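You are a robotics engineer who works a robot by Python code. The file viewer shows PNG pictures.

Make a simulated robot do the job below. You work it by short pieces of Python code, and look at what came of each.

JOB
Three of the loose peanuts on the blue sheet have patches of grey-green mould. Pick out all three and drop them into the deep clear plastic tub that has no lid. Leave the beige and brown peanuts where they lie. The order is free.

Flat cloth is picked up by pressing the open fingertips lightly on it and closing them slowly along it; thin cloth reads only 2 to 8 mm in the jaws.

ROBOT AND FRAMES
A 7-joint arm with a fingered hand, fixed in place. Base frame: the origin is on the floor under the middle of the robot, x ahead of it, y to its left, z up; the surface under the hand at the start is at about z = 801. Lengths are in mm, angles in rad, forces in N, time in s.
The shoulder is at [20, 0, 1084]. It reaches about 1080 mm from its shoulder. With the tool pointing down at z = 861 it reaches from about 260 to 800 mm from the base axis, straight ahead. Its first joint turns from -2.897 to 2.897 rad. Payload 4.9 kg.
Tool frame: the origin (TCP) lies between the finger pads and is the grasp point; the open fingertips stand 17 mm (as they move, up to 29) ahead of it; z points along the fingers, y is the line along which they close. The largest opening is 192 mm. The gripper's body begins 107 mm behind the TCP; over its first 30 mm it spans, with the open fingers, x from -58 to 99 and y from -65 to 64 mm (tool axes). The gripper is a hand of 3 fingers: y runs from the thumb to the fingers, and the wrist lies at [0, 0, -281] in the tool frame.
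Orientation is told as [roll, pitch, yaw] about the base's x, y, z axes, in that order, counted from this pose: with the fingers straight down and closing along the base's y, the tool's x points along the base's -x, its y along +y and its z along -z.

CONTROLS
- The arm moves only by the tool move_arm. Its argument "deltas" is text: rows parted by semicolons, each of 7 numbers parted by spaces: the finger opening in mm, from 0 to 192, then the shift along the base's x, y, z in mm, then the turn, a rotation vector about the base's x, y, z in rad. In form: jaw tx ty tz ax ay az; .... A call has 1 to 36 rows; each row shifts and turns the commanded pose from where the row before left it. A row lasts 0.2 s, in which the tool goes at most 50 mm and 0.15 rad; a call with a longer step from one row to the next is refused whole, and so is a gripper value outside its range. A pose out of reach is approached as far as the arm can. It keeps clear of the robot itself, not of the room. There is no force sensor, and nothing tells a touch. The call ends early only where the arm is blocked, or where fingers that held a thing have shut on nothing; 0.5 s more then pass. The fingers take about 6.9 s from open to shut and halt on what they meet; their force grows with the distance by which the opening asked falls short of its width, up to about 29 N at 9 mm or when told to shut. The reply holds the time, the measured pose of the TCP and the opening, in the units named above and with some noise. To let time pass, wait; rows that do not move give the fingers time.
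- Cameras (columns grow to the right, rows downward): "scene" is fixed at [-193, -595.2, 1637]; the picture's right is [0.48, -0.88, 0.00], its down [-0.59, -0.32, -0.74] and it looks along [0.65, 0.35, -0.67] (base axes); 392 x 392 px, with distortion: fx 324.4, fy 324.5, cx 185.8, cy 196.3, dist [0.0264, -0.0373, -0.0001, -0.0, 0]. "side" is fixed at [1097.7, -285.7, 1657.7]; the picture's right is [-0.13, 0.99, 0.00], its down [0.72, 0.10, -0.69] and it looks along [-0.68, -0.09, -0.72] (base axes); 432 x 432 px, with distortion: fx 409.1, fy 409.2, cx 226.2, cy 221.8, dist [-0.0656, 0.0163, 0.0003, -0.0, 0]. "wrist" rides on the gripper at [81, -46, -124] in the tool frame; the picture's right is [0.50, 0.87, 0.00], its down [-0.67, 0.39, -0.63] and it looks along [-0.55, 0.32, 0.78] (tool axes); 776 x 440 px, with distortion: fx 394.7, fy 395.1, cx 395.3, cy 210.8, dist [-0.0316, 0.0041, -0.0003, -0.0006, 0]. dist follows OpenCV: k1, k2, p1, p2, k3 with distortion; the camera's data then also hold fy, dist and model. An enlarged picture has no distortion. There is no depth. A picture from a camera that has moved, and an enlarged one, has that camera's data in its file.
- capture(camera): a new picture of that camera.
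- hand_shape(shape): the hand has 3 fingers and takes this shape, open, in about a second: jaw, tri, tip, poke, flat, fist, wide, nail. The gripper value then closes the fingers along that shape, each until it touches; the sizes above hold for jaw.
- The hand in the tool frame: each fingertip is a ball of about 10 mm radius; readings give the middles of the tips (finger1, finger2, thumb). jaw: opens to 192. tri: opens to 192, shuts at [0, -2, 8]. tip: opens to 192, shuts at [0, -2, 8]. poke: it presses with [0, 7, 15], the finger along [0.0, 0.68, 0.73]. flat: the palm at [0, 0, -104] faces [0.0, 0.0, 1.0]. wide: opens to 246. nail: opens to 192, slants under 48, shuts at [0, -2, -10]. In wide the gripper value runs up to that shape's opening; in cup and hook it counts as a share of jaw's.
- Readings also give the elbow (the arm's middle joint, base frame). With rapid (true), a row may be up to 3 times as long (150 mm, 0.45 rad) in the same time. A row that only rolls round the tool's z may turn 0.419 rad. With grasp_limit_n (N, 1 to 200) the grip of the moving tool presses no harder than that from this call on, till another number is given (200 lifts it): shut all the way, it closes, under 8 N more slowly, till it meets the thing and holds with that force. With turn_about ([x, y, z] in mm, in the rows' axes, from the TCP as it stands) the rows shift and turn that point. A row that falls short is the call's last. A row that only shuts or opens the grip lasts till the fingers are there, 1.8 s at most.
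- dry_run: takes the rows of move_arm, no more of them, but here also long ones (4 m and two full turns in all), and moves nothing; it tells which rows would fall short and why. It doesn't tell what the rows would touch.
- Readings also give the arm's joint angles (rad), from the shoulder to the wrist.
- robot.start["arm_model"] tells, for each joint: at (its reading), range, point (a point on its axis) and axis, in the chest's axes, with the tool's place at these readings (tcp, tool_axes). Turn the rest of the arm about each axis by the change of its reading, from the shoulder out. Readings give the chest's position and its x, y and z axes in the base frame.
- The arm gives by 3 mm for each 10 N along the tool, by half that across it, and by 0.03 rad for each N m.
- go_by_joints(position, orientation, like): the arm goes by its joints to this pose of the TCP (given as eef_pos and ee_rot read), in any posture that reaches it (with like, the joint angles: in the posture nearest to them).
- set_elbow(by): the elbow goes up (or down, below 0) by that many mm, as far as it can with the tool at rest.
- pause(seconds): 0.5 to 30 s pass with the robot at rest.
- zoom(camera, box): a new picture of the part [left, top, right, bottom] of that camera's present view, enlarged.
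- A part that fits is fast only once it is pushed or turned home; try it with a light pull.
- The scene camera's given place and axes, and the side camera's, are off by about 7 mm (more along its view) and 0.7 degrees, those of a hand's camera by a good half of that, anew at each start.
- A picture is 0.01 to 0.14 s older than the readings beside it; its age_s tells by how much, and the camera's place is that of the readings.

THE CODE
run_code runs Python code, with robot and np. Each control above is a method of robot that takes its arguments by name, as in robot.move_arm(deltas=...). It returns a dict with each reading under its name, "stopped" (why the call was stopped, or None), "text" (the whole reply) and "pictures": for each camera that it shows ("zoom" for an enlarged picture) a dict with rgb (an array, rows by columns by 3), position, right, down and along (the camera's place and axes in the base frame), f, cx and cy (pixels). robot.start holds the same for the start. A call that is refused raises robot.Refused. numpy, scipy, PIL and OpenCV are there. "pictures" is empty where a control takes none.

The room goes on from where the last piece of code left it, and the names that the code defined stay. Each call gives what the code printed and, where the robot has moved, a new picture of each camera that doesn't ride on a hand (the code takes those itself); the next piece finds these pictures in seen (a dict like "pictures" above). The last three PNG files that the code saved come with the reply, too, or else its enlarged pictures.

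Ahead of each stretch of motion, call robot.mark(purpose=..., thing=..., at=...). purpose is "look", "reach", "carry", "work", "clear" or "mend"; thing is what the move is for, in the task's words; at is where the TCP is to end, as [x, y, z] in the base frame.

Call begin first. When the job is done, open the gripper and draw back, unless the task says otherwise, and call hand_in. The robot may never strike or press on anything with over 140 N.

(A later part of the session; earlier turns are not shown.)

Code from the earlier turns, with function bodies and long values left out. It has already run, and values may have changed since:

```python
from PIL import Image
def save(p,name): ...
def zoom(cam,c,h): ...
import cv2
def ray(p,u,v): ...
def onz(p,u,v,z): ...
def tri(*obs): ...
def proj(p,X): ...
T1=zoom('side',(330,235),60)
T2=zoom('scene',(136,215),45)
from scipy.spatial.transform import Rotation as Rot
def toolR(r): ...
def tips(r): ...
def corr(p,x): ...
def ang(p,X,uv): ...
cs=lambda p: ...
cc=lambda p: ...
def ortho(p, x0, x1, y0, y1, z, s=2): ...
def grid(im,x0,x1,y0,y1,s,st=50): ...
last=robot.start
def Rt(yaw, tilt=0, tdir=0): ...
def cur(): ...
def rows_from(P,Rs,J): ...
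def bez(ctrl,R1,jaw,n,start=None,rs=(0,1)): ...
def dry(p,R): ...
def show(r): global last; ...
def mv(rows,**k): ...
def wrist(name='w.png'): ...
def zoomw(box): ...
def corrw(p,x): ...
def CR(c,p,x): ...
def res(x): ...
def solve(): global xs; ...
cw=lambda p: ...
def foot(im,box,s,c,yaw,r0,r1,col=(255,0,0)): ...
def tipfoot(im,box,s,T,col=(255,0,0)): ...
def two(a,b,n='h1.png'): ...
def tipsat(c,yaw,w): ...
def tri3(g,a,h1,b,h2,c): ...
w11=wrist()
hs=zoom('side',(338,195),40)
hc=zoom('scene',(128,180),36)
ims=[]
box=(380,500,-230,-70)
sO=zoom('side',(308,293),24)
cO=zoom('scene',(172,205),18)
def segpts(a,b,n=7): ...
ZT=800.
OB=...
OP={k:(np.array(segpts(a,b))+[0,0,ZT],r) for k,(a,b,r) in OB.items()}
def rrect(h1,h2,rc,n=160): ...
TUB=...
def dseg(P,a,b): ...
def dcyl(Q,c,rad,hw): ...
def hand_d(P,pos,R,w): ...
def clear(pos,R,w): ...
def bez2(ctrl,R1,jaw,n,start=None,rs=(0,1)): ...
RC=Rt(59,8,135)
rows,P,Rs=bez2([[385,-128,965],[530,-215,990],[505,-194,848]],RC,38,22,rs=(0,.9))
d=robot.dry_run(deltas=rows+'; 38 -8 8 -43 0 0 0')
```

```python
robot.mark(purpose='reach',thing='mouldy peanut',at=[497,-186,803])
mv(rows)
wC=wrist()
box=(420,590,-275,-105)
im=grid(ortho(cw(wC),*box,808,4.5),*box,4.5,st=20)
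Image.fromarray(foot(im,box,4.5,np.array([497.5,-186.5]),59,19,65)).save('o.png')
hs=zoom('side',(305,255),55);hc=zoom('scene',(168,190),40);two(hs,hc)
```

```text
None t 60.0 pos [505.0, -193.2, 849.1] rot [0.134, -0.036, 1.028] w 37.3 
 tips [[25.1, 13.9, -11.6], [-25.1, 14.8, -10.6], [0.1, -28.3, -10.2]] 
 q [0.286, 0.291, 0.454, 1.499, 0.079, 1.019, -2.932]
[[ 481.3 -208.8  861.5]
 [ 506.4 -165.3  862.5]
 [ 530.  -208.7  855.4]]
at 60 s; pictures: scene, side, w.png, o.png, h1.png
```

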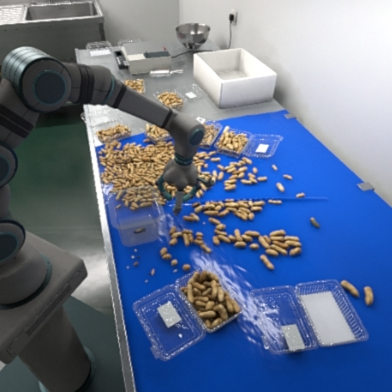

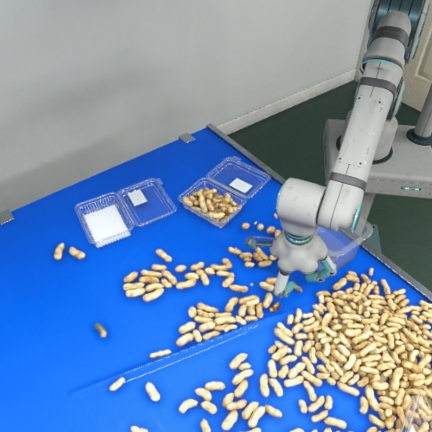

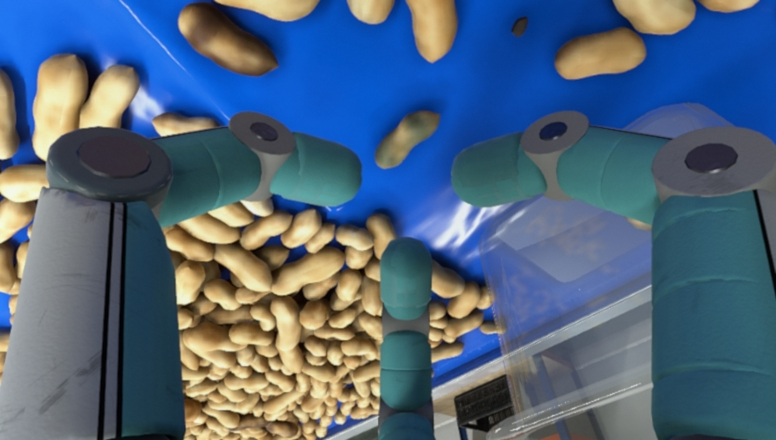

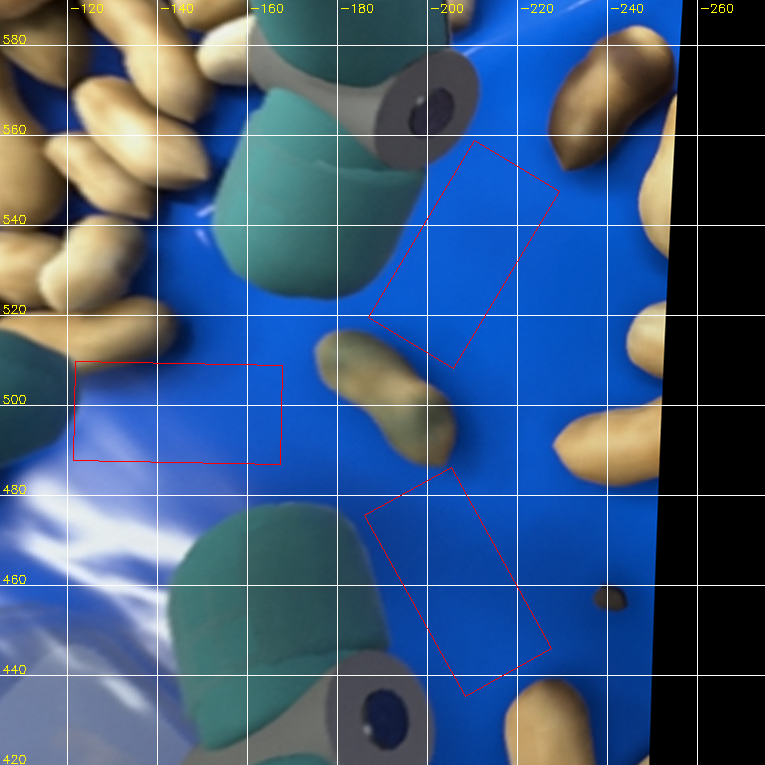

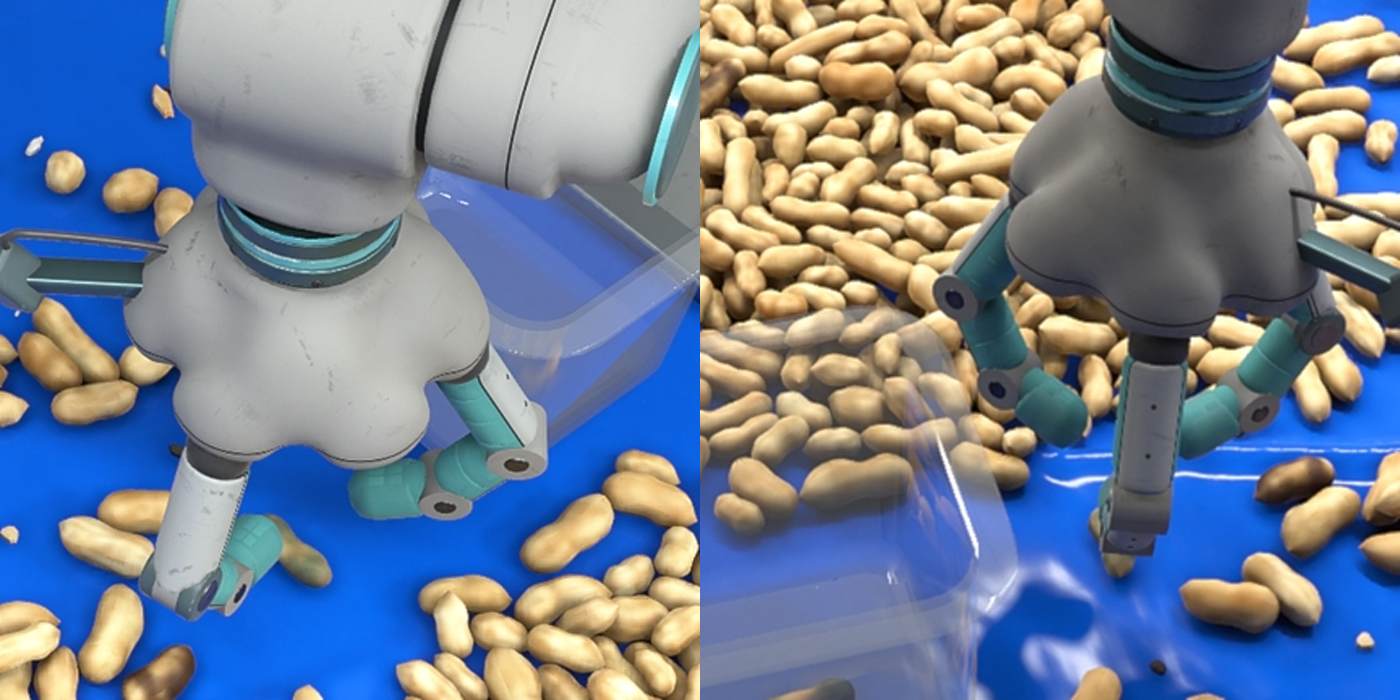

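```python
rows,P=bez([[499,-188.3,804]],Rt(57,7.5,135),38,7)
mv(rows)
wC=wrist();g2=zoomw([280,110,540,290]);save(g2,'zb.png')
hs=zoom('side',(300,275),40);hc=zoom('scene',(170,198),30);two(hs,hc)
```

```text
None t 61.7 pos [498.8, -187.6, 803.9] rot [0.131, -0.027, 0.993] w 37.3 
 tips [[25.1, 13.9, -11.6], [-25.1, 14.8, -10.6], [0.1, -28.3, -10.2]] 
 q [0.278, 0.325, 0.496, 1.515, 0.082, 0.923, -2.897]
[[ 474.6 -202.2  816.5]
 [ 501.2 -159.6  817. ]
 [ 523.3 -203.9  810.3]]
at 62 s; pictures: scene, side, w.png, zb.png, h1.png
```

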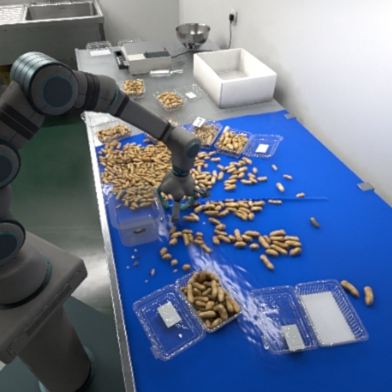

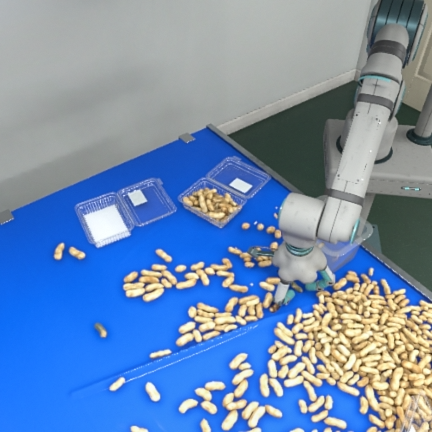

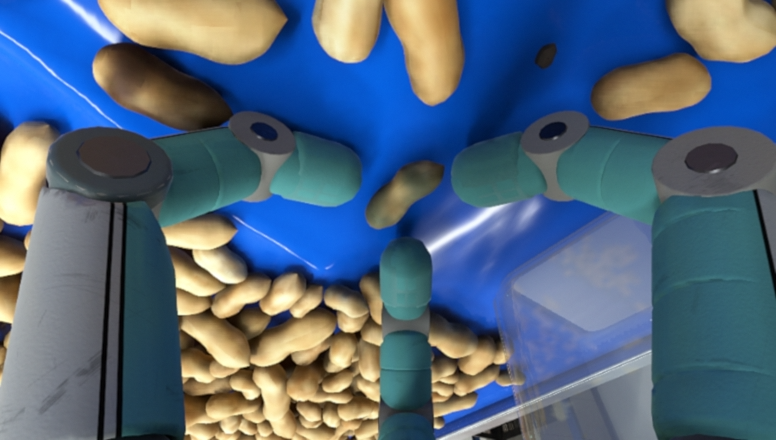

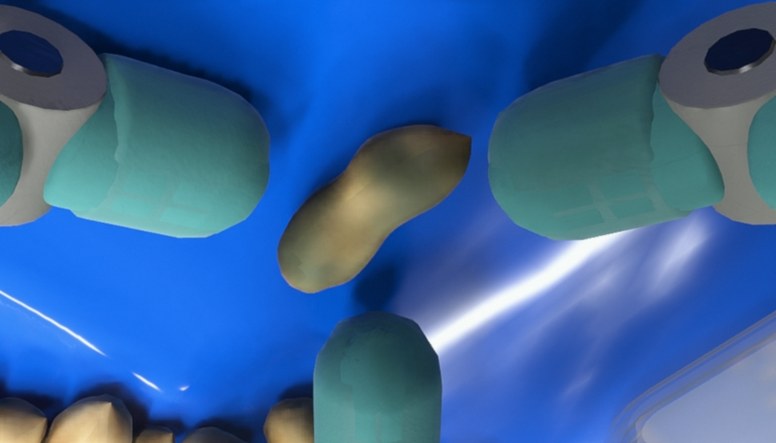

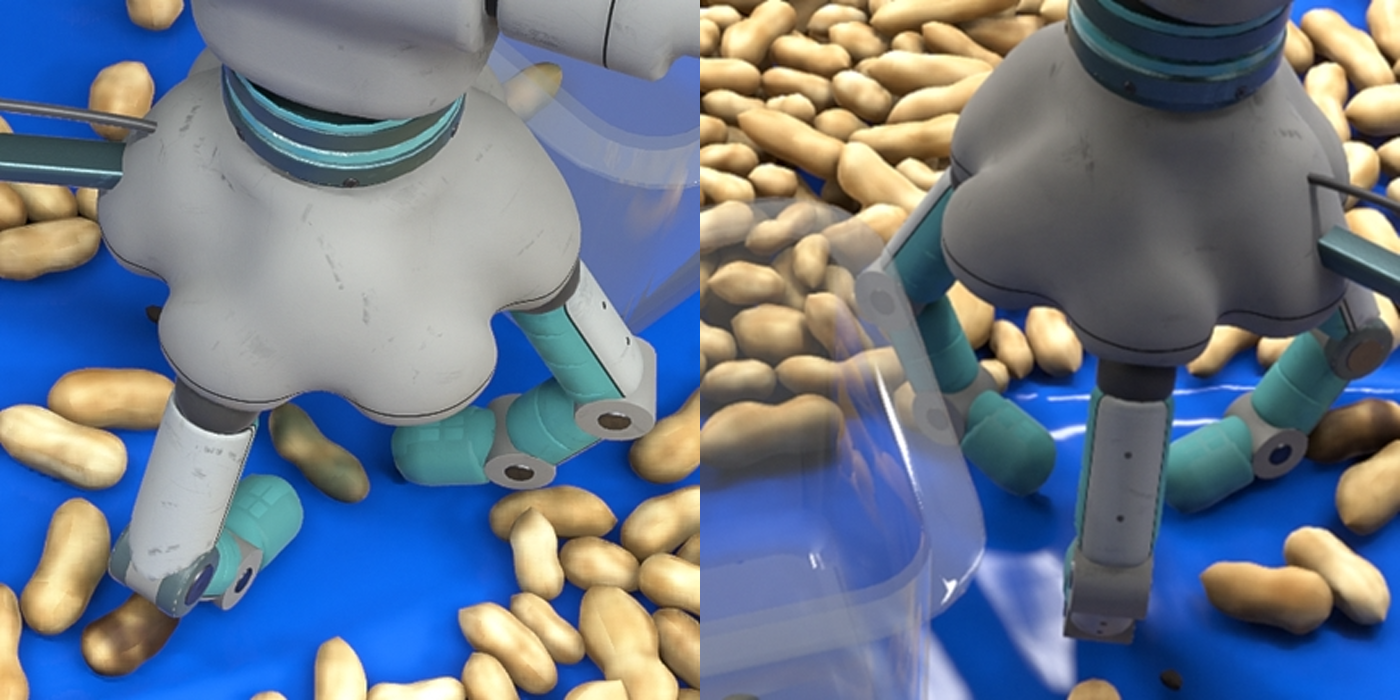

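```python
def intool(X): return toolR(last).T@(np.array(X)-last['eef_pos'])
pc=[onz(cw(g2),*uv,808) for uv in [(470,137),(405,170),(322,243),(292,283)]]
for X in pc: print(X,intool(X))
OP={k:(np.array(segpts(a,b))+[1.5,-1.5,ZT],r) for k,(a,b,r) in OB.items()}
OP['C']=(np.array(segpts((pc[0]+pc[1])/2,pc[2])),6.5)
print('now',clear(last['eef_pos'],cur()[1],37))
for yaw in [57,52,47]:
  for Hh,t,w_ in [((501,-190),3,30),((502,-193),2.5,28),((502,-193),2.5,20),((503,-195),1.5,20)]:
    print(yaw,Hh,t,w_,clear([*Hh,ZT+20*np.sin(np.radians(t))-.5],Rt(yaw,t,135),w_))
```

```text
[ 486.7 -204.1  808. ] [20.3  1.7 -4.5]
[ 496.2 -199.1  808. ] [10.9 -3.5 -4.9]
[ 509.6 -185.8  808. ] [-7.5 -7.5 -4.9]
[ 515.1 -177.4  808. ] [-17.5  -7.6  -4.7]
now {'O1': 1.2, 'O2': 7.0, 'D': 2.3, 'C': 1.6, 'tubP': 6.8}
57 (501, -190) 3 30 {'O1': -3.1, 'O2': 5.5, 'D': 4.5, 'C': -4.2, 'tubP': 0.3}
57 (502, -193) 2.5 28 {'O1': -1.8, 'O2': 5.9, 'D': 3.3, 'C': -5.7, 'tubP': 2.1}
57 (502, -193) 2.5 20 {'O1': 1.0, 'D': 6.4, 'C': -9.4, 'tubP': 2.1}
57 (503, -195) 1.5 20 {'O1': 1.7, 'D': 5.4, 'C': -9.9, 'tubP': 2.2}
52 (501, -190) 3 30 {'O1': -3.4, 'O2': 1.0, 'D': 4.1, 'C': -3.2, 'tubP': -0.2}
52 (502, -193) 2.5 28 {'O1': -1.4, 'O2': 2.7, 'D': 3.2, 'C': -5.2, 'tubP': 1.6}
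52 (502, -193) 2.5 20 {'O1': 1.4, 'O2': 6.2, 'D': 6.4, 'C': -8.7, 'tubP': 1.6}
52 (503, -195) 1.5 20 {'O1': 2.3, 'O2': 7.2, 'D': 5.5, 'C': -9.6, 'tubP': 1.7}
47 (501, -190) 3 30 {'O1': -3.1, 'O2': -1.1, 'D': 4.4, 'C': -2.0, 'tubP': -0.4}
47 (502, -193) 2.5 28 {'O1': -1.2, 'O2': 2.3, 'D': 3.1, 'O5': 6.1, 'C': -4.4, 'tubP': 1.4}
47 (502, -193) 2.5 20 {'O1': 1.7, 'O2': 6.1, 'D': 6.8, 'C': -7.8, 'tubP': 1.4}
47 (503, -195) 1.5 20 {'O1': 2.5, 'O2': 6.4, 'D': 5.4, 'O5': 7.2, 'C': -9.1, 'tubP': 1.5}
at 62 s; pictures: none, as the robot has not moved
```

```python
robot.mark(purpose='reach',thing='mouldy peanut',at=[504,-196,798])
p,r0=cur()
P=[p]+[np.array(x) for x in [(499.8,-190,803.7),(501.5,-193,803),(503,-195,802),(504,-196.3,799.5),(504.2,-196.5,796)]]
Rs=[r0,Rt(54,7,135),Rt(50.5,5.8,135),Rt(48,4,135),Rt(47,2,135),Rt(47,1,135)]
mv(rows_from(P,Rs,[27]*5))
g2=zoomw([280,110,540,290]);save(g2,'zb.png')
hs=zoom('side',(300,280),36);hc=zoom('scene',(170,198),30);two(hs,hc)
```

```text
None t 63.2 pos [505.8, -197.2, 799.0] rot [0.011, -0.001, 0.824] w 26.9 
 tips [[18.8, 11.0, -10.8], [-20.1, 10.6, -10.5], [0.0, -21.1, -12.1]] 
 q [0.262, 0.262, 0.529, 1.587, 0.01, 0.775, -2.66]
[[ 485.  -203.6  809.9]
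 [ 511.8 -175.3  809.6]
 [ 521.4 -211.6  810.9]]
at 63 s; pictures: scene, side, zb.png, h1.png
```

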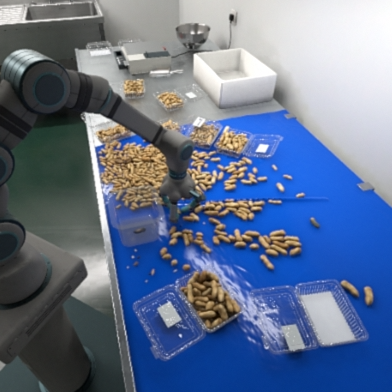

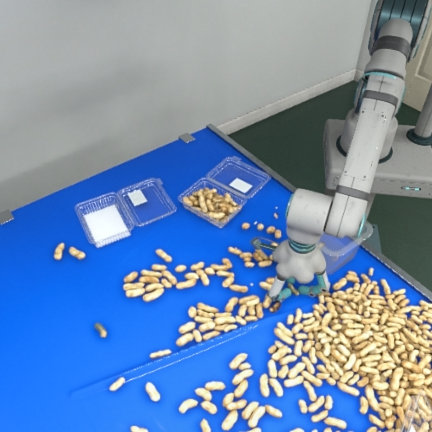

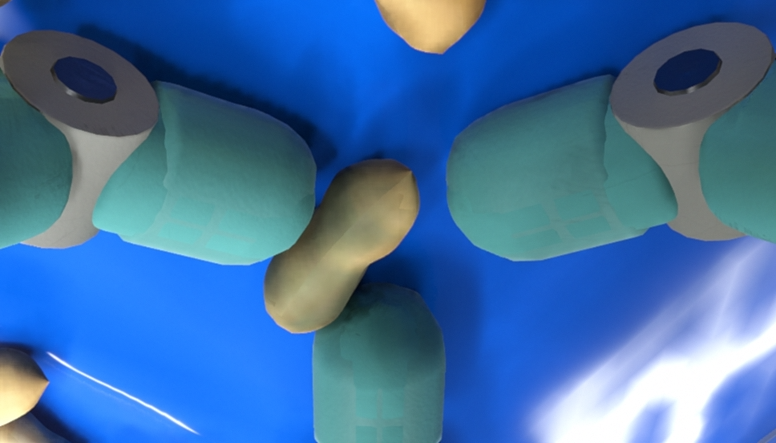

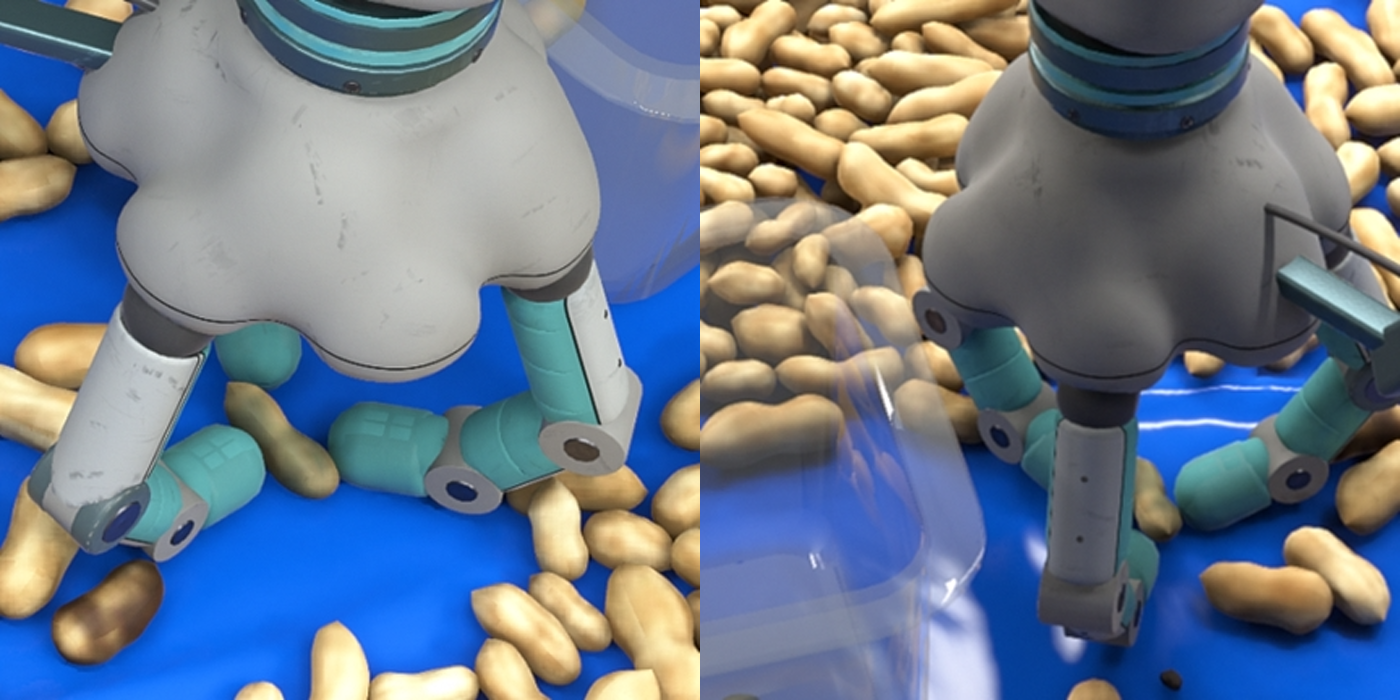

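```python
for uv in [(412,170),(374,205),(307,290),(282,326)]: print(intool(onz(cw(g2),*uv,808)))
mv('0 1.8 1.8 -1.5 0 0 0; 0 0 0 0 0 0 0; 0 0 0 0 0 0 0; 0 0 0 0 0 0 0',grasp_limit_n=4)
g0=zoomw([310,130,500,260]);save(g0,'zb.png')
hs=zoom('side',(294,288),16);hc=zoom('scene',(177,210),16);two(hs,hc)
```

```text
[15.3 -3.3 -9.1]
[ 7.3 -4.8 -9.1]
[-12.4  -5.5  -9. ]
[-21.4  -5.3  -9. ]
None t 64.3 pos [506.8, -197.9, 799.0] rot [0.008, -0.002, 0.82] w 19.5 
 tips [[15.4, 10.7, -11.4], [-14.1, 9.0, -11.8], [-0.3, -17.0, -12.8]] 
 q [0.258, 0.265, 0.529, 1.583, 0.009, 0.771, -2.655]
[[ 488.5 -201.9  810.5]
 [ 509.9 -181.5  810.9]
 [ 519.5 -209.4  811.7]]
at 64 s; pictures: scene, side, zb.png, h1.png
```

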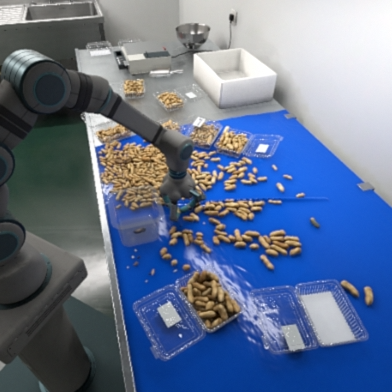

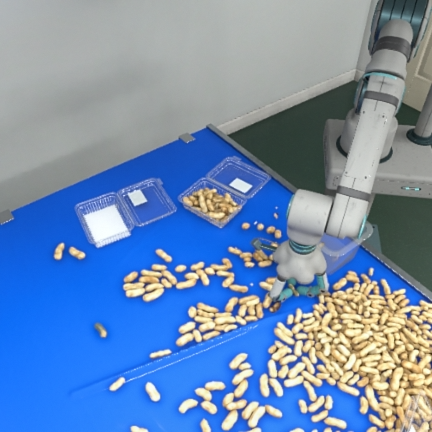

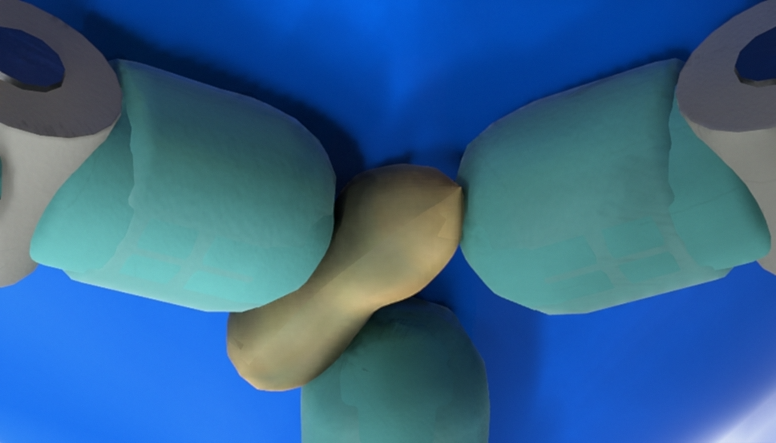

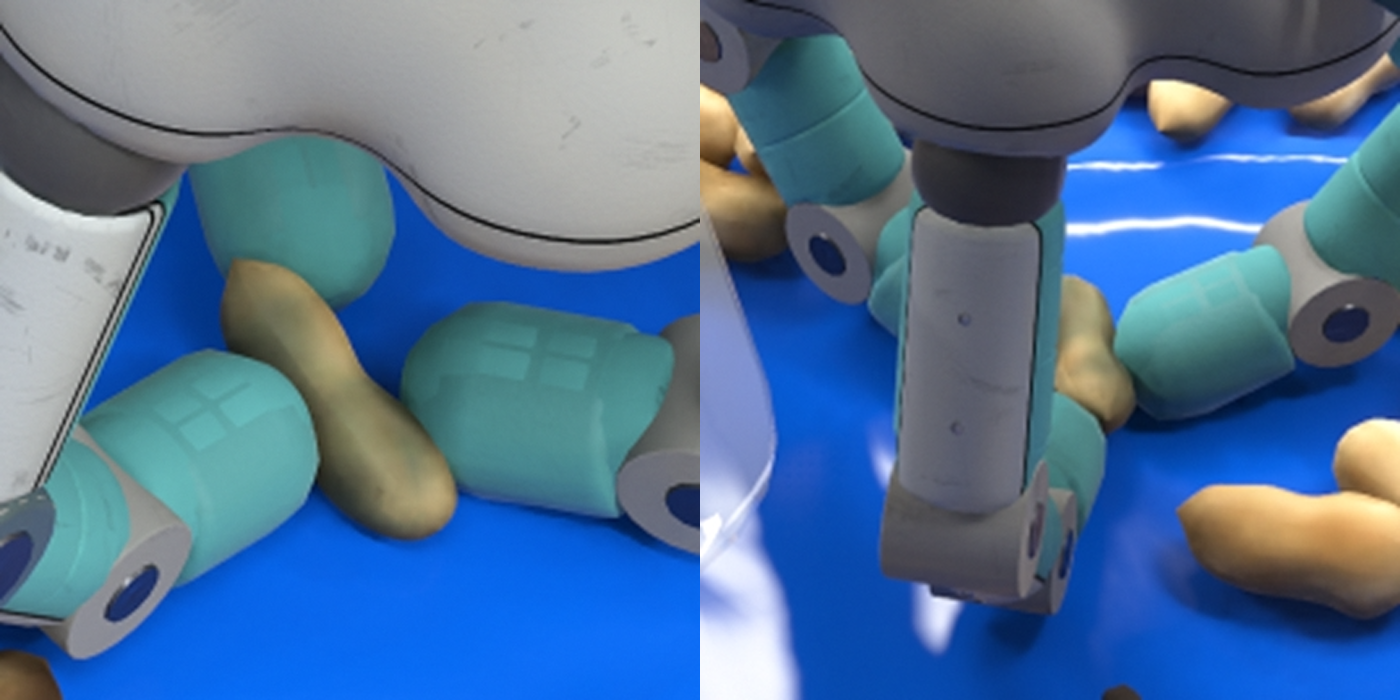

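```python
robot.mark(purpose='carry',thing='mouldy peanut',at=[373,-120,922])
mv('0 0 0 6 0 0 0; 0 0 0 8 0 0 0; 0 0.5 -0.5 8 0 0 0')
g1=zoomw([310,130,500,260])
if not last['stopped']: show(robot.pause(seconds=0.7))
g2=zoomw([310,130,500,260])
Image.fromarray(np.vstack([g1['rgb'],g2['rgb']])).save('zb.png')
p,r0=cur()
rows,P,Rs=bez2([[525,-215,980],[400,-135,1010],[373,-118,922]],Rt(20),0,18,rs=(.4,1))
for p,R in zip(P,Rs): print(p,{k:v for k,v in clear(p,R,20).items() if k!='C'})
```

```text
None t 65.3 pos [508.0, -198.1, 815.6] rot [0.012, -0.001, 0.822] w 18.3 
 tips [[15.6, 9.5, -11.6], [-14.2, 8.4, -10.6], [0.3, -18.8, -11.1]] 
 q [0.258, 0.243, 0.515, 1.587, 0.01, 0.808, -2.658]
[[ 490.5 -203.2  827.3]
 [ 511.6 -182.1  826.3]
 [ 521.7 -211.2  826.5]]
None t 66.0 pos [508.0, -198.0, 815.3] rot [0.012, -0.001, 0.822] w 18.3 
 tips [[15.6, 9.5, -11.6], [-14.2, 8.4, -10.6], [0.3, -18.8, -11.1]] 
 q [0.257, 0.244, 0.515, 1.587, 0.01, 0.81, -2.658]
[[ 490.5 -203.1  827. ]
 [ 511.6 -182.   826. ]
 [ 521.7 -211.1  826.2]]
[ 508.  -198.   815.3] {}
[ 508.3 -198.3  817.9] {}
[ 508.9 -198.9  825.2] {}
[ 509.5 -199.7  836.8] {}
[ 509.5 -200.3  852. ] {}
[ 508.3 -200.2  870.2] {}
[ 504.9 -198.8  890.5] {}
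[ 498.7 -195.5  911.8] {}
[ 488.7 -189.8  932.4] {}
[ 474.7 -181.5  950.3] {}
[ 457.3 -170.9  963.3] {}
[ 438.  -159.   969.8] {}
[ 419.1 -147.1  969.3] {}
[ 402.6 -136.7  962.8] {}
[ 389.9 -128.7  952.5] {}
[ 381.4 -123.3  941.1] {}
[ 376.4 -120.1  931.2] {}
[ 373.8 -118.5  924.4] {}
[ 373. -118.  922.] {}
at 66 s; pictures: scene, side, zb.png
```

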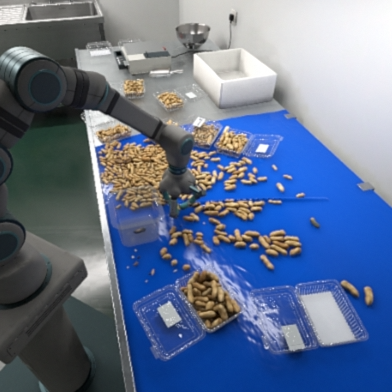

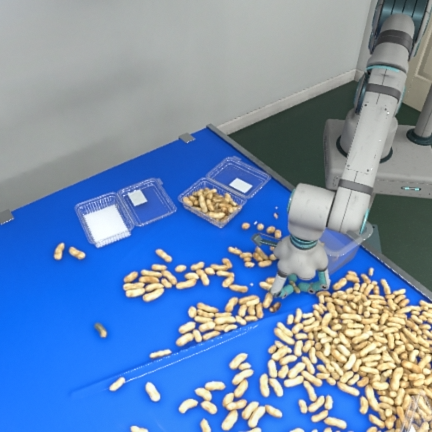

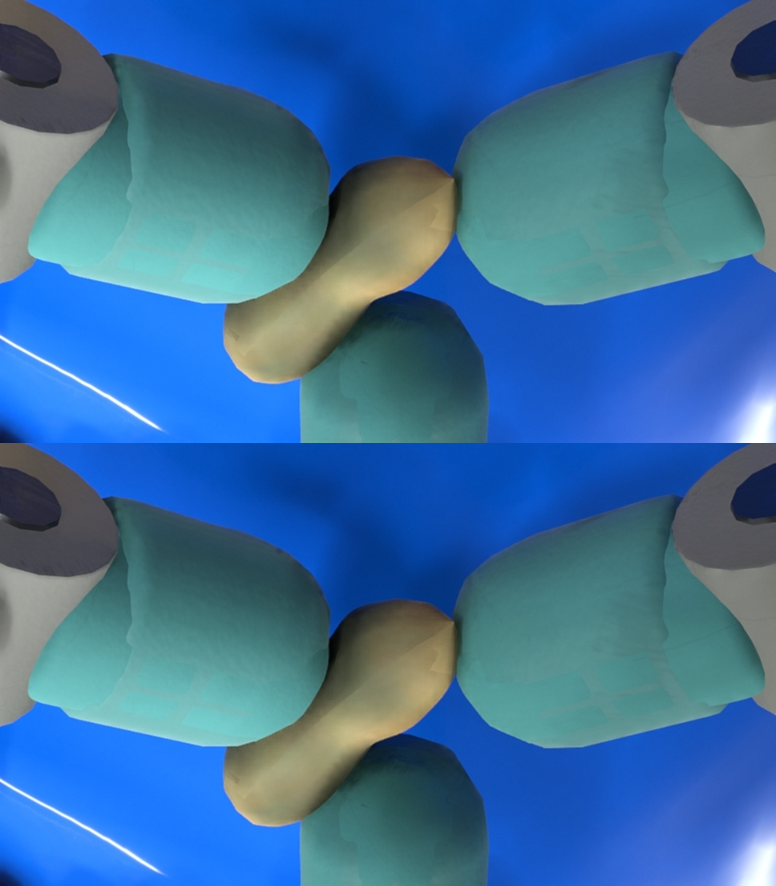

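```python
mv(rows)
g1=zoomw([200,40,600,300])
if not last['stopped'] and last['width']>12:
    robot.mark(purpose='clear',thing='mouldy peanut',at=[373,-118,922])
    mv('38 0 0 0 0 0 0')
g2=zoomw([200,0,600,260])
Image.fromarray(np.vstack([g1['rgb'],g2['rgb']])).save('zb.png')
sA=zoom('side',(140,320),80);cA=zoom('scene',(290,225),55)
box=(480,780,-720,-400)
Image.fromarray(np.hstack([grid(ortho(p,*box,811,2.2),*box,2.2) for p in [cs(sA),cc(cA)]])).save('o.png')
```

```text
None t 70.0 pos [371.6, -116.0, 924.0] rot [0.002, 0.004, 0.352] w 18.6 
 tips [[15.6, 9.5, -11.6], [-14.7, 9.1, -10.5], [0.3, -18.8, -11.1]] 
 q [0.134, -0.335, 0.478, 2.075, 0.0, 0.927, -2.056]
[[ 353.7 -112.5  935.7]
 [ 382.3 -102.4  934.5]
 [ 377.8 -133.8  935.1]]
None t 71.2 pos [371.8, -116.0, 923.9] rot [0.002, 0.004, 0.352] w 38.1 
 tips [[24.9, 15.4, -11.3], [-24.8, 14.4, -10.9], [-0.1, -28.7, -10.7]] 
 q [0.134, -0.333, 0.478, 2.075, 0.002, 0.927, -2.056]
[[ 343.2 -110.1  935.3]
 [ 390.2  -93.9  934.7]
 [ 381.8 -142.9  934.5]]
at 71 s; pictures: scene, side, zb.png, o.png
```

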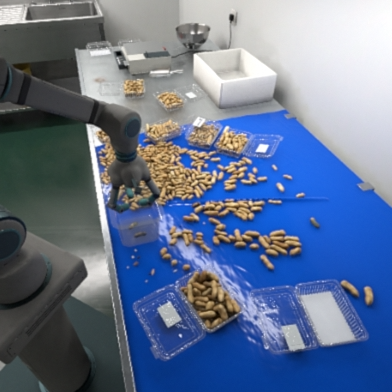

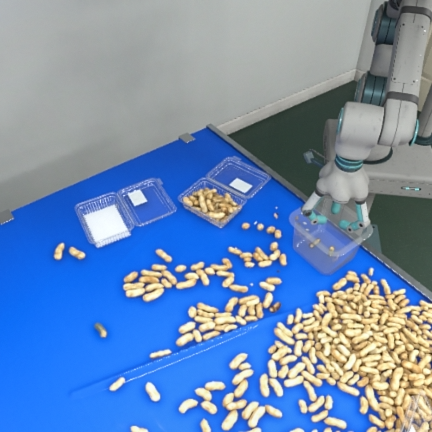

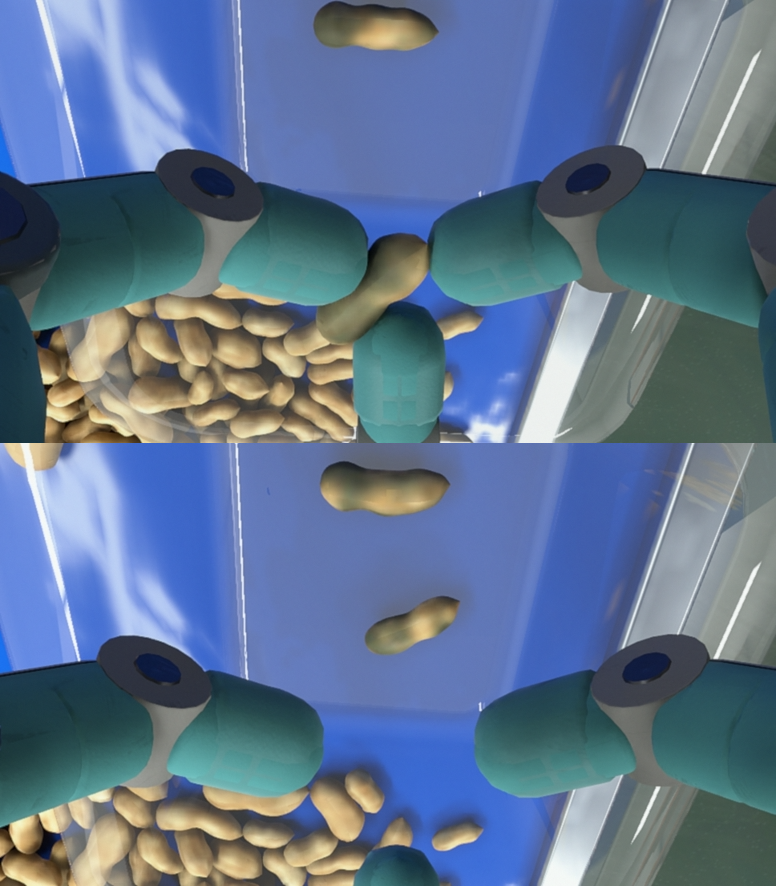

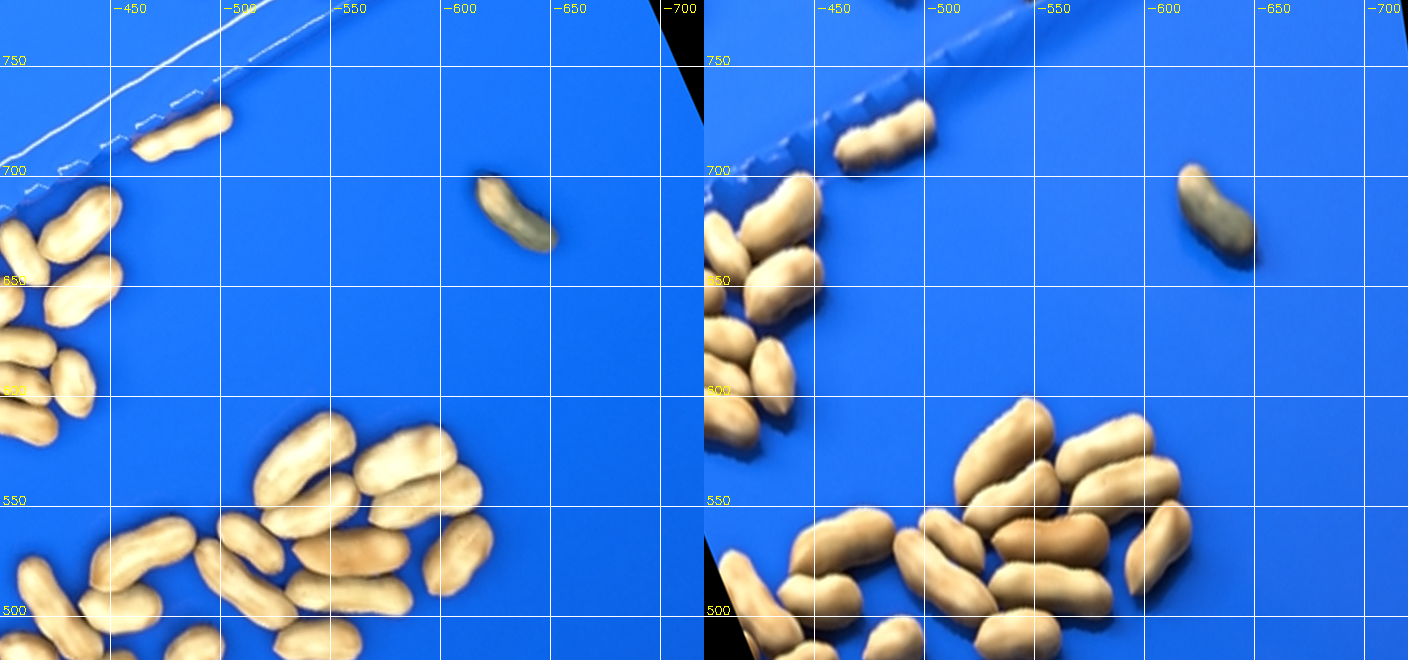

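```python
OB2={'P1':((582,-549,11),(561,-526,11),12),'P5':((576,-596,11),(567,-573,11),11.5),'P6':((559,-607,10),(550,-578,10),11),'P2':((653,-443,11),(641,-430,11),12),'P3':((613,-431,10),(601,-434,10),10),
'P7':((685,-443,11),(670,-429,11),11.5),'P4':((535,-477,10),(522,-452,10),10.5),'P8':((714,-468,8),(727,-498,8),8),'P9':((556,-553,10),(544,-528,10),10),'P10':((537,-613,10),(520,-602,10),11),
'A':((693.5,-623.5,8.3),(674,-645,8.3),8.3)}
OP={k:(np.array(segpts(a,b))+[0,0,ZT],r) for k,(a,b,r) in OB2.items()}
def hand_pts(w):
    r=9.7+w/2;k1=(r+26,20);k2=(79-(30-r)*.8,56-(30-r)*.15);pts=[]
    th=np.linspace(0,2*np.pi,36);sph=np.random.RandomState(0).randn(600,3);sph/=np.linalg.norm(sph,axis=1)[:,None]
    Q=[sph*10.2+[r,0,10.3]]+[np.stack([k[0]+rad*np.cos(th),np.full(36,s*hw),k[1]+rad*np.sin(th)],1) for k,rad,hw in [(k1,10.5,10.5),(k2,12,12.5)] for s in (-1,1)]
    Q=np.vstack(Q)
    return np.vstack([Rot.from_euler('z',a,degrees=True).apply(Q) for a in [150,30,-90]])
def zlow(R,w): return R.apply(hand_pts(w))[:,2].min()
def rake_pose(s):
    c=(1-s)**2*np.array([688,-642.])+2*s*(1-s)*np.array([657,-575.])+s*s*np.array([624,-500.])
    v=123+(96-123)*s;t=39+(22-39)*min(1,s*1.4)
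    R=Rt(v-90,t,v-180);p=c-29*np.array([np.cos(np.radians(v)),np.sin(np.radians(v))])
    return np.r_[p,ZT+1.5-zlow(R,0)],R
for s in np.linspace(0,1,11):
    p,R=rake_pose(s);wr=p+R.apply([0,0,281]);print(round(s,1),p,round(np.linalg.norm(wr-[20,0,1084])),clear(p,R,0))
p,r0=cur();PP=[p]+[rake_pose(s)[0] for s in np.linspace(0,1,6)];RR=[r0]+[rake_pose(s)[1] for s in np.linspace(0,1,6)]
PP+=[np.array([624,-496,830.]),np.array([624,-496,798.])];RR+=[Rt(6),Rt(6)]
print(robot.dry_run(deltas=rows_from(PP,RR,[0]*8))['text'])
print(clear([624,-496,799],Rt(6),42))
```

```text
0.0 [ 703.8 -666.3  811.7] 785 {'A': -0.7}
0.1 [ 696.4 -653.6  810.5] 782 {'A': -10.3}
0.2 [ 689.  -640.6  809.3] 779 {'A': -11.6}
0.3 [ 681.4 -627.4  808.1] 777 {'A': -5.2}
0.4 [ 673.8 -614.   806.8] 774 {'A': 3.3}
0.5 [ 666.2 -600.3  805.6] 771 {}
0.6 [ 658.5 -586.5  804.4] 769 {'P1': 3.9}
0.7 [ 650.7 -572.4  804. ] 765 {'P1': 2.9}
0.8 [ 642.9 -558.1  804. ] 755 {'P1': 1.5}
0.9 [ 635.  -543.6  804. ] 743 {'P1': 4.2}
1.0 [ 627.  -528.8  804. ] 732 {}
every row is in reach
fingertips at the last pose, as now bent (base frame): [[598.0, -484.0, 808.0], [648.0, -480.0, 807.0], [628.0, -526.0, 808.0]]
{'P2': 3.3, 'P7': 2.3}
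at 71 s; pictures: scene, side
```

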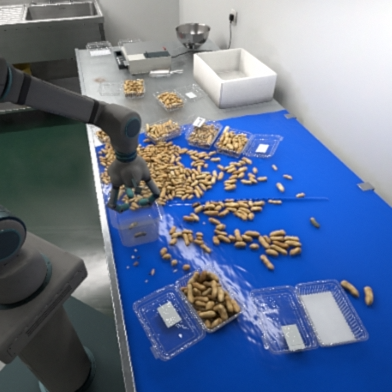

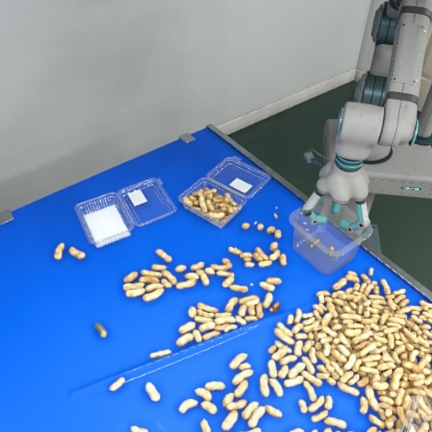

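```python
def rake_pose(s):
    c=(1-s)**2*np.array([692,-647.])+2*s*(1-s)*np.array([664,-565.])+s*s*np.array([624,-502.])
    v=127+(96-127)*s;t=41+(22-41)*min(1,s*1.5)
    R=Rt(v-90,t,v-180);p=c-29*np.array([np.cos(np.radians(v)),np.sin(np.radians(v))])
    return np.r_[p,ZT+1.5-zlow(R,0)],R
for s in np.linspace(0,1,11):
    p,R=rake_pose(s);wr=p+R.apply([0,0,281]);print(round(s,1),p,round(np.linalg.norm(wr-[20,0,1084])),clear(p,R,0))
pS,RS=rake_pose(0)
rows,P,Rs=bez2([[390,-150,1010],[680,-630,990],pS+[0,0,42]],RS,0,24,rs=(.1,.9))
for p,R in zip(P,Rs): print(p,round(np.linalg.norm(p+R.apply([0,0,281])-[20,0,1084])),clear(p,R,38))
d=robot.dry_run(deltas=rows+'; 0 0 0 -42 0 0 0');print(d['text'])
if d['text'].startswith('every'):
    robot.mark(purpose='reach',thing='mouldy peanut',at=pS.round().tolist())
    mv(rows)
    wA=wrist()
    box=(620,780,-730,-570)
    Image.fromarray(grid(ortho(cw(wA),*box,809,4),*box,4,st=20)).save('o.png')
    hs=zoom('side',(95,320),45);hc=zoom('scene',(315,212),34);two(hs,hc)
```

```text
0.0 [ 709.5 -670.2  812.7] 782 {'A': 4.2}
0.1 [ 702.5 -654.9  811.3] 779 {'A': -8.9}
0.2 [ 695.2 -639.9  809.8] 776 {'A': -11.2}
0.3 [ 687.6 -625.2  808.4] 775 {'A': -5.8}
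0.4 [ 679.8 -610.8  806.9] 773 {'A': 1.5}
0.5 [ 671.6 -596.7  805.4] 772 {}
0.6 [ 663.2 -583.   804.2] 771 {'P1': 6.6}
0.7 [ 654.6 -569.5  804. ] 767 {'P1': 5.6}
0.8 [ 645.6 -556.3  804. ] 755 {'P1': 4.2}
0.9 [ 636.5 -543.4  804. ] 744 {'P1': 5.1}
1.0 [ 627.  -530.8  804. ] 733 {}
[ 371.8 -116.   923.9] 391 {}
[ 372.6 -117.4  927. ] 393 {}
[ 375.8 -123.1  934.8] 400 {}
[ 382.4 -134.5  944. ] 413 {}
[ 392.5 -151.5  952.8] 430 {}
[ 405.4 -173.3  960.2] 450 {}
[ 420.8 -199.1  966.3] 466 {}
[ 438.2 -228.2  970.8] 485 {}
[ 457.4 -260.   973.9] 504 {}
[ 477.8 -294.   975.5] 524 {}
[ 499.3 -329.5  975.6] 545 {}
[ 521.4 -366.   974.1] 567 {}
[ 543.8 -402.9  971.2] 589 {}
[ 566.2 -439.7  966.7] 611 {}
[ 588.2 -475.8  960.8] 633 {}
[ 609.5 -510.7  953.3] 655 {}
[ 629.7 -543.6  944.2] 676 {}
[ 648.4 -574.   933.7] 696 {}
[ 665.3 -601.3  921.7] 715 {}
[ 679.9 -624.6  908.3] 731 {}
[ 691.8 -643.4  894. ] 749 {}
[ 700.5 -656.9  879.7] 764 {}
[ 706.  -665.2  866.9] 774 {}
[ 708.7 -669.1  858. ] 779 {}
[ 709.5 -670.2  854.7] 780 {}
every row is in reach
fingertips at the last pose, as now bent (base frame): [[679.0, -671.0, 811.0], [720.0, -642.0, 811.0], [719.0, -683.0, 840.0]]
None t 76.6 pos [709.4, -670.8, 853.6] rot [-0.717, -0.001, 0.645] w 0.0 
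 tips [[7.8, 4.6, -10.7], [-7.8, 4.6, -9.2], [-0.6, -10.0, -9.9]] 
 q [0.653, 1.265, 0.087, 0.534, -0.325, 0.581, -2.658]
[[ 696.9 -667.1  858.6]
 [ 709.9 -658.5  857.5]
 [ 710.5 -671.3  867.6]]
at 77 s; pictures: scene, side, w.png, o.png, h1.png
```

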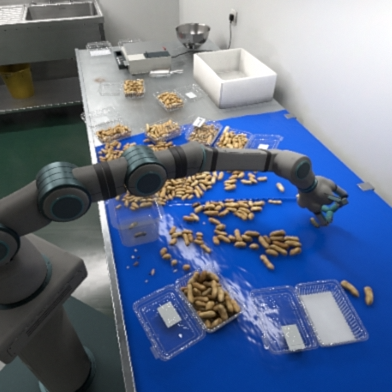

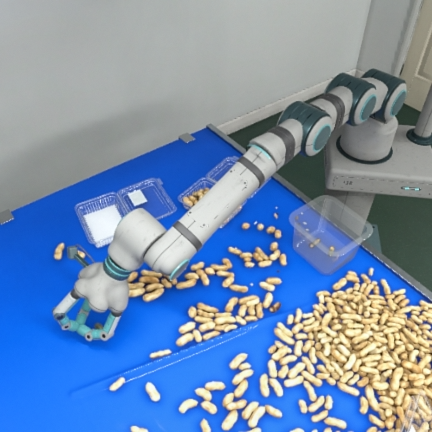

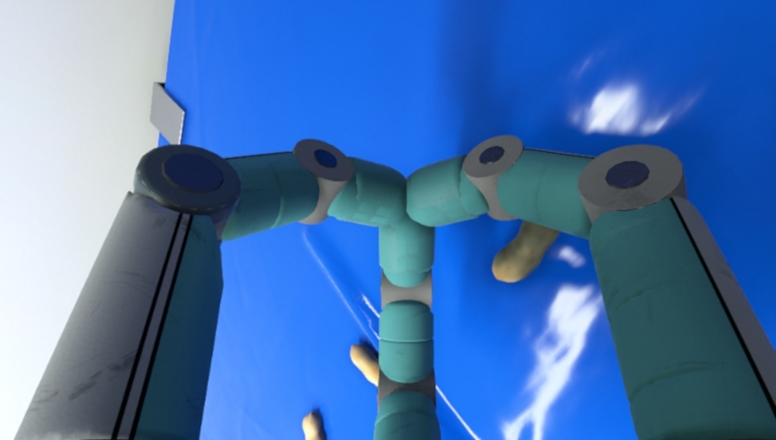

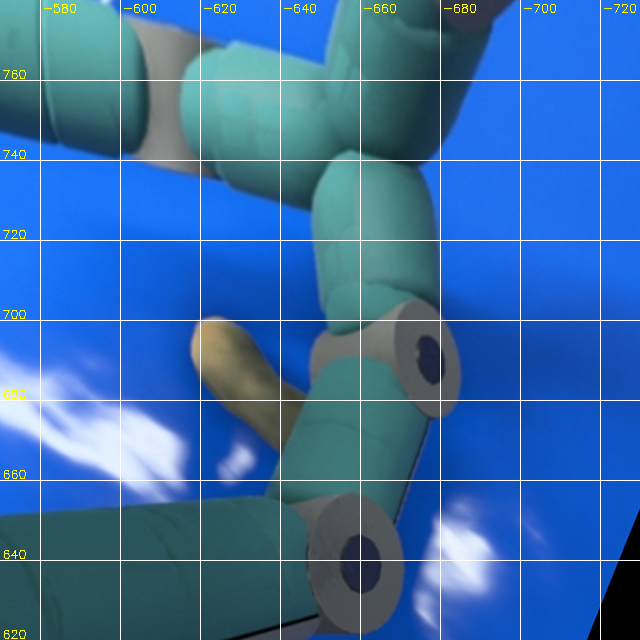

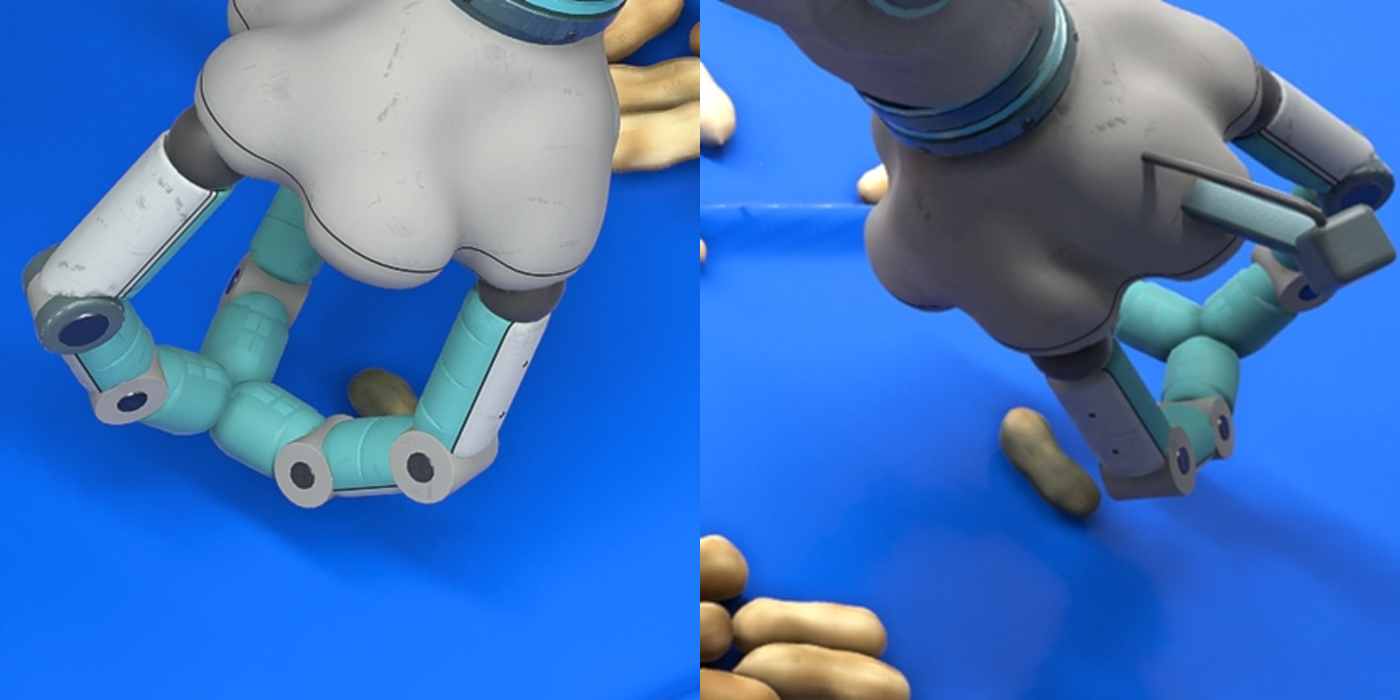

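```python
rows,P=bez([pS+[0,-1,0]],RS,0,5)
mv(rows)
wA=wrist()
hs=zoom('side',(95,327),36);hc=zoom('scene',(315,218),28);two(hs,hc)
```

```text
None t 78.1 pos [709.7, -670.8, 814.0] rot [-0.717, -0.001, 0.645] w 0.0 
 tips [[9.2, 4.8, -9.6], [-7.8, 4.6, -9.2], [-0.6, -10.0, -9.9]] 
 q [0.654, 1.337, 0.086, 0.504, -0.346, 0.543, -2.634]
[[ 696.4 -668.4  818.1]
 [ 710.2 -658.5  817.9]
 [ 710.8 -671.3  828. ]]
at 78 s; pictures: scene, side, w.png, h1.png
```

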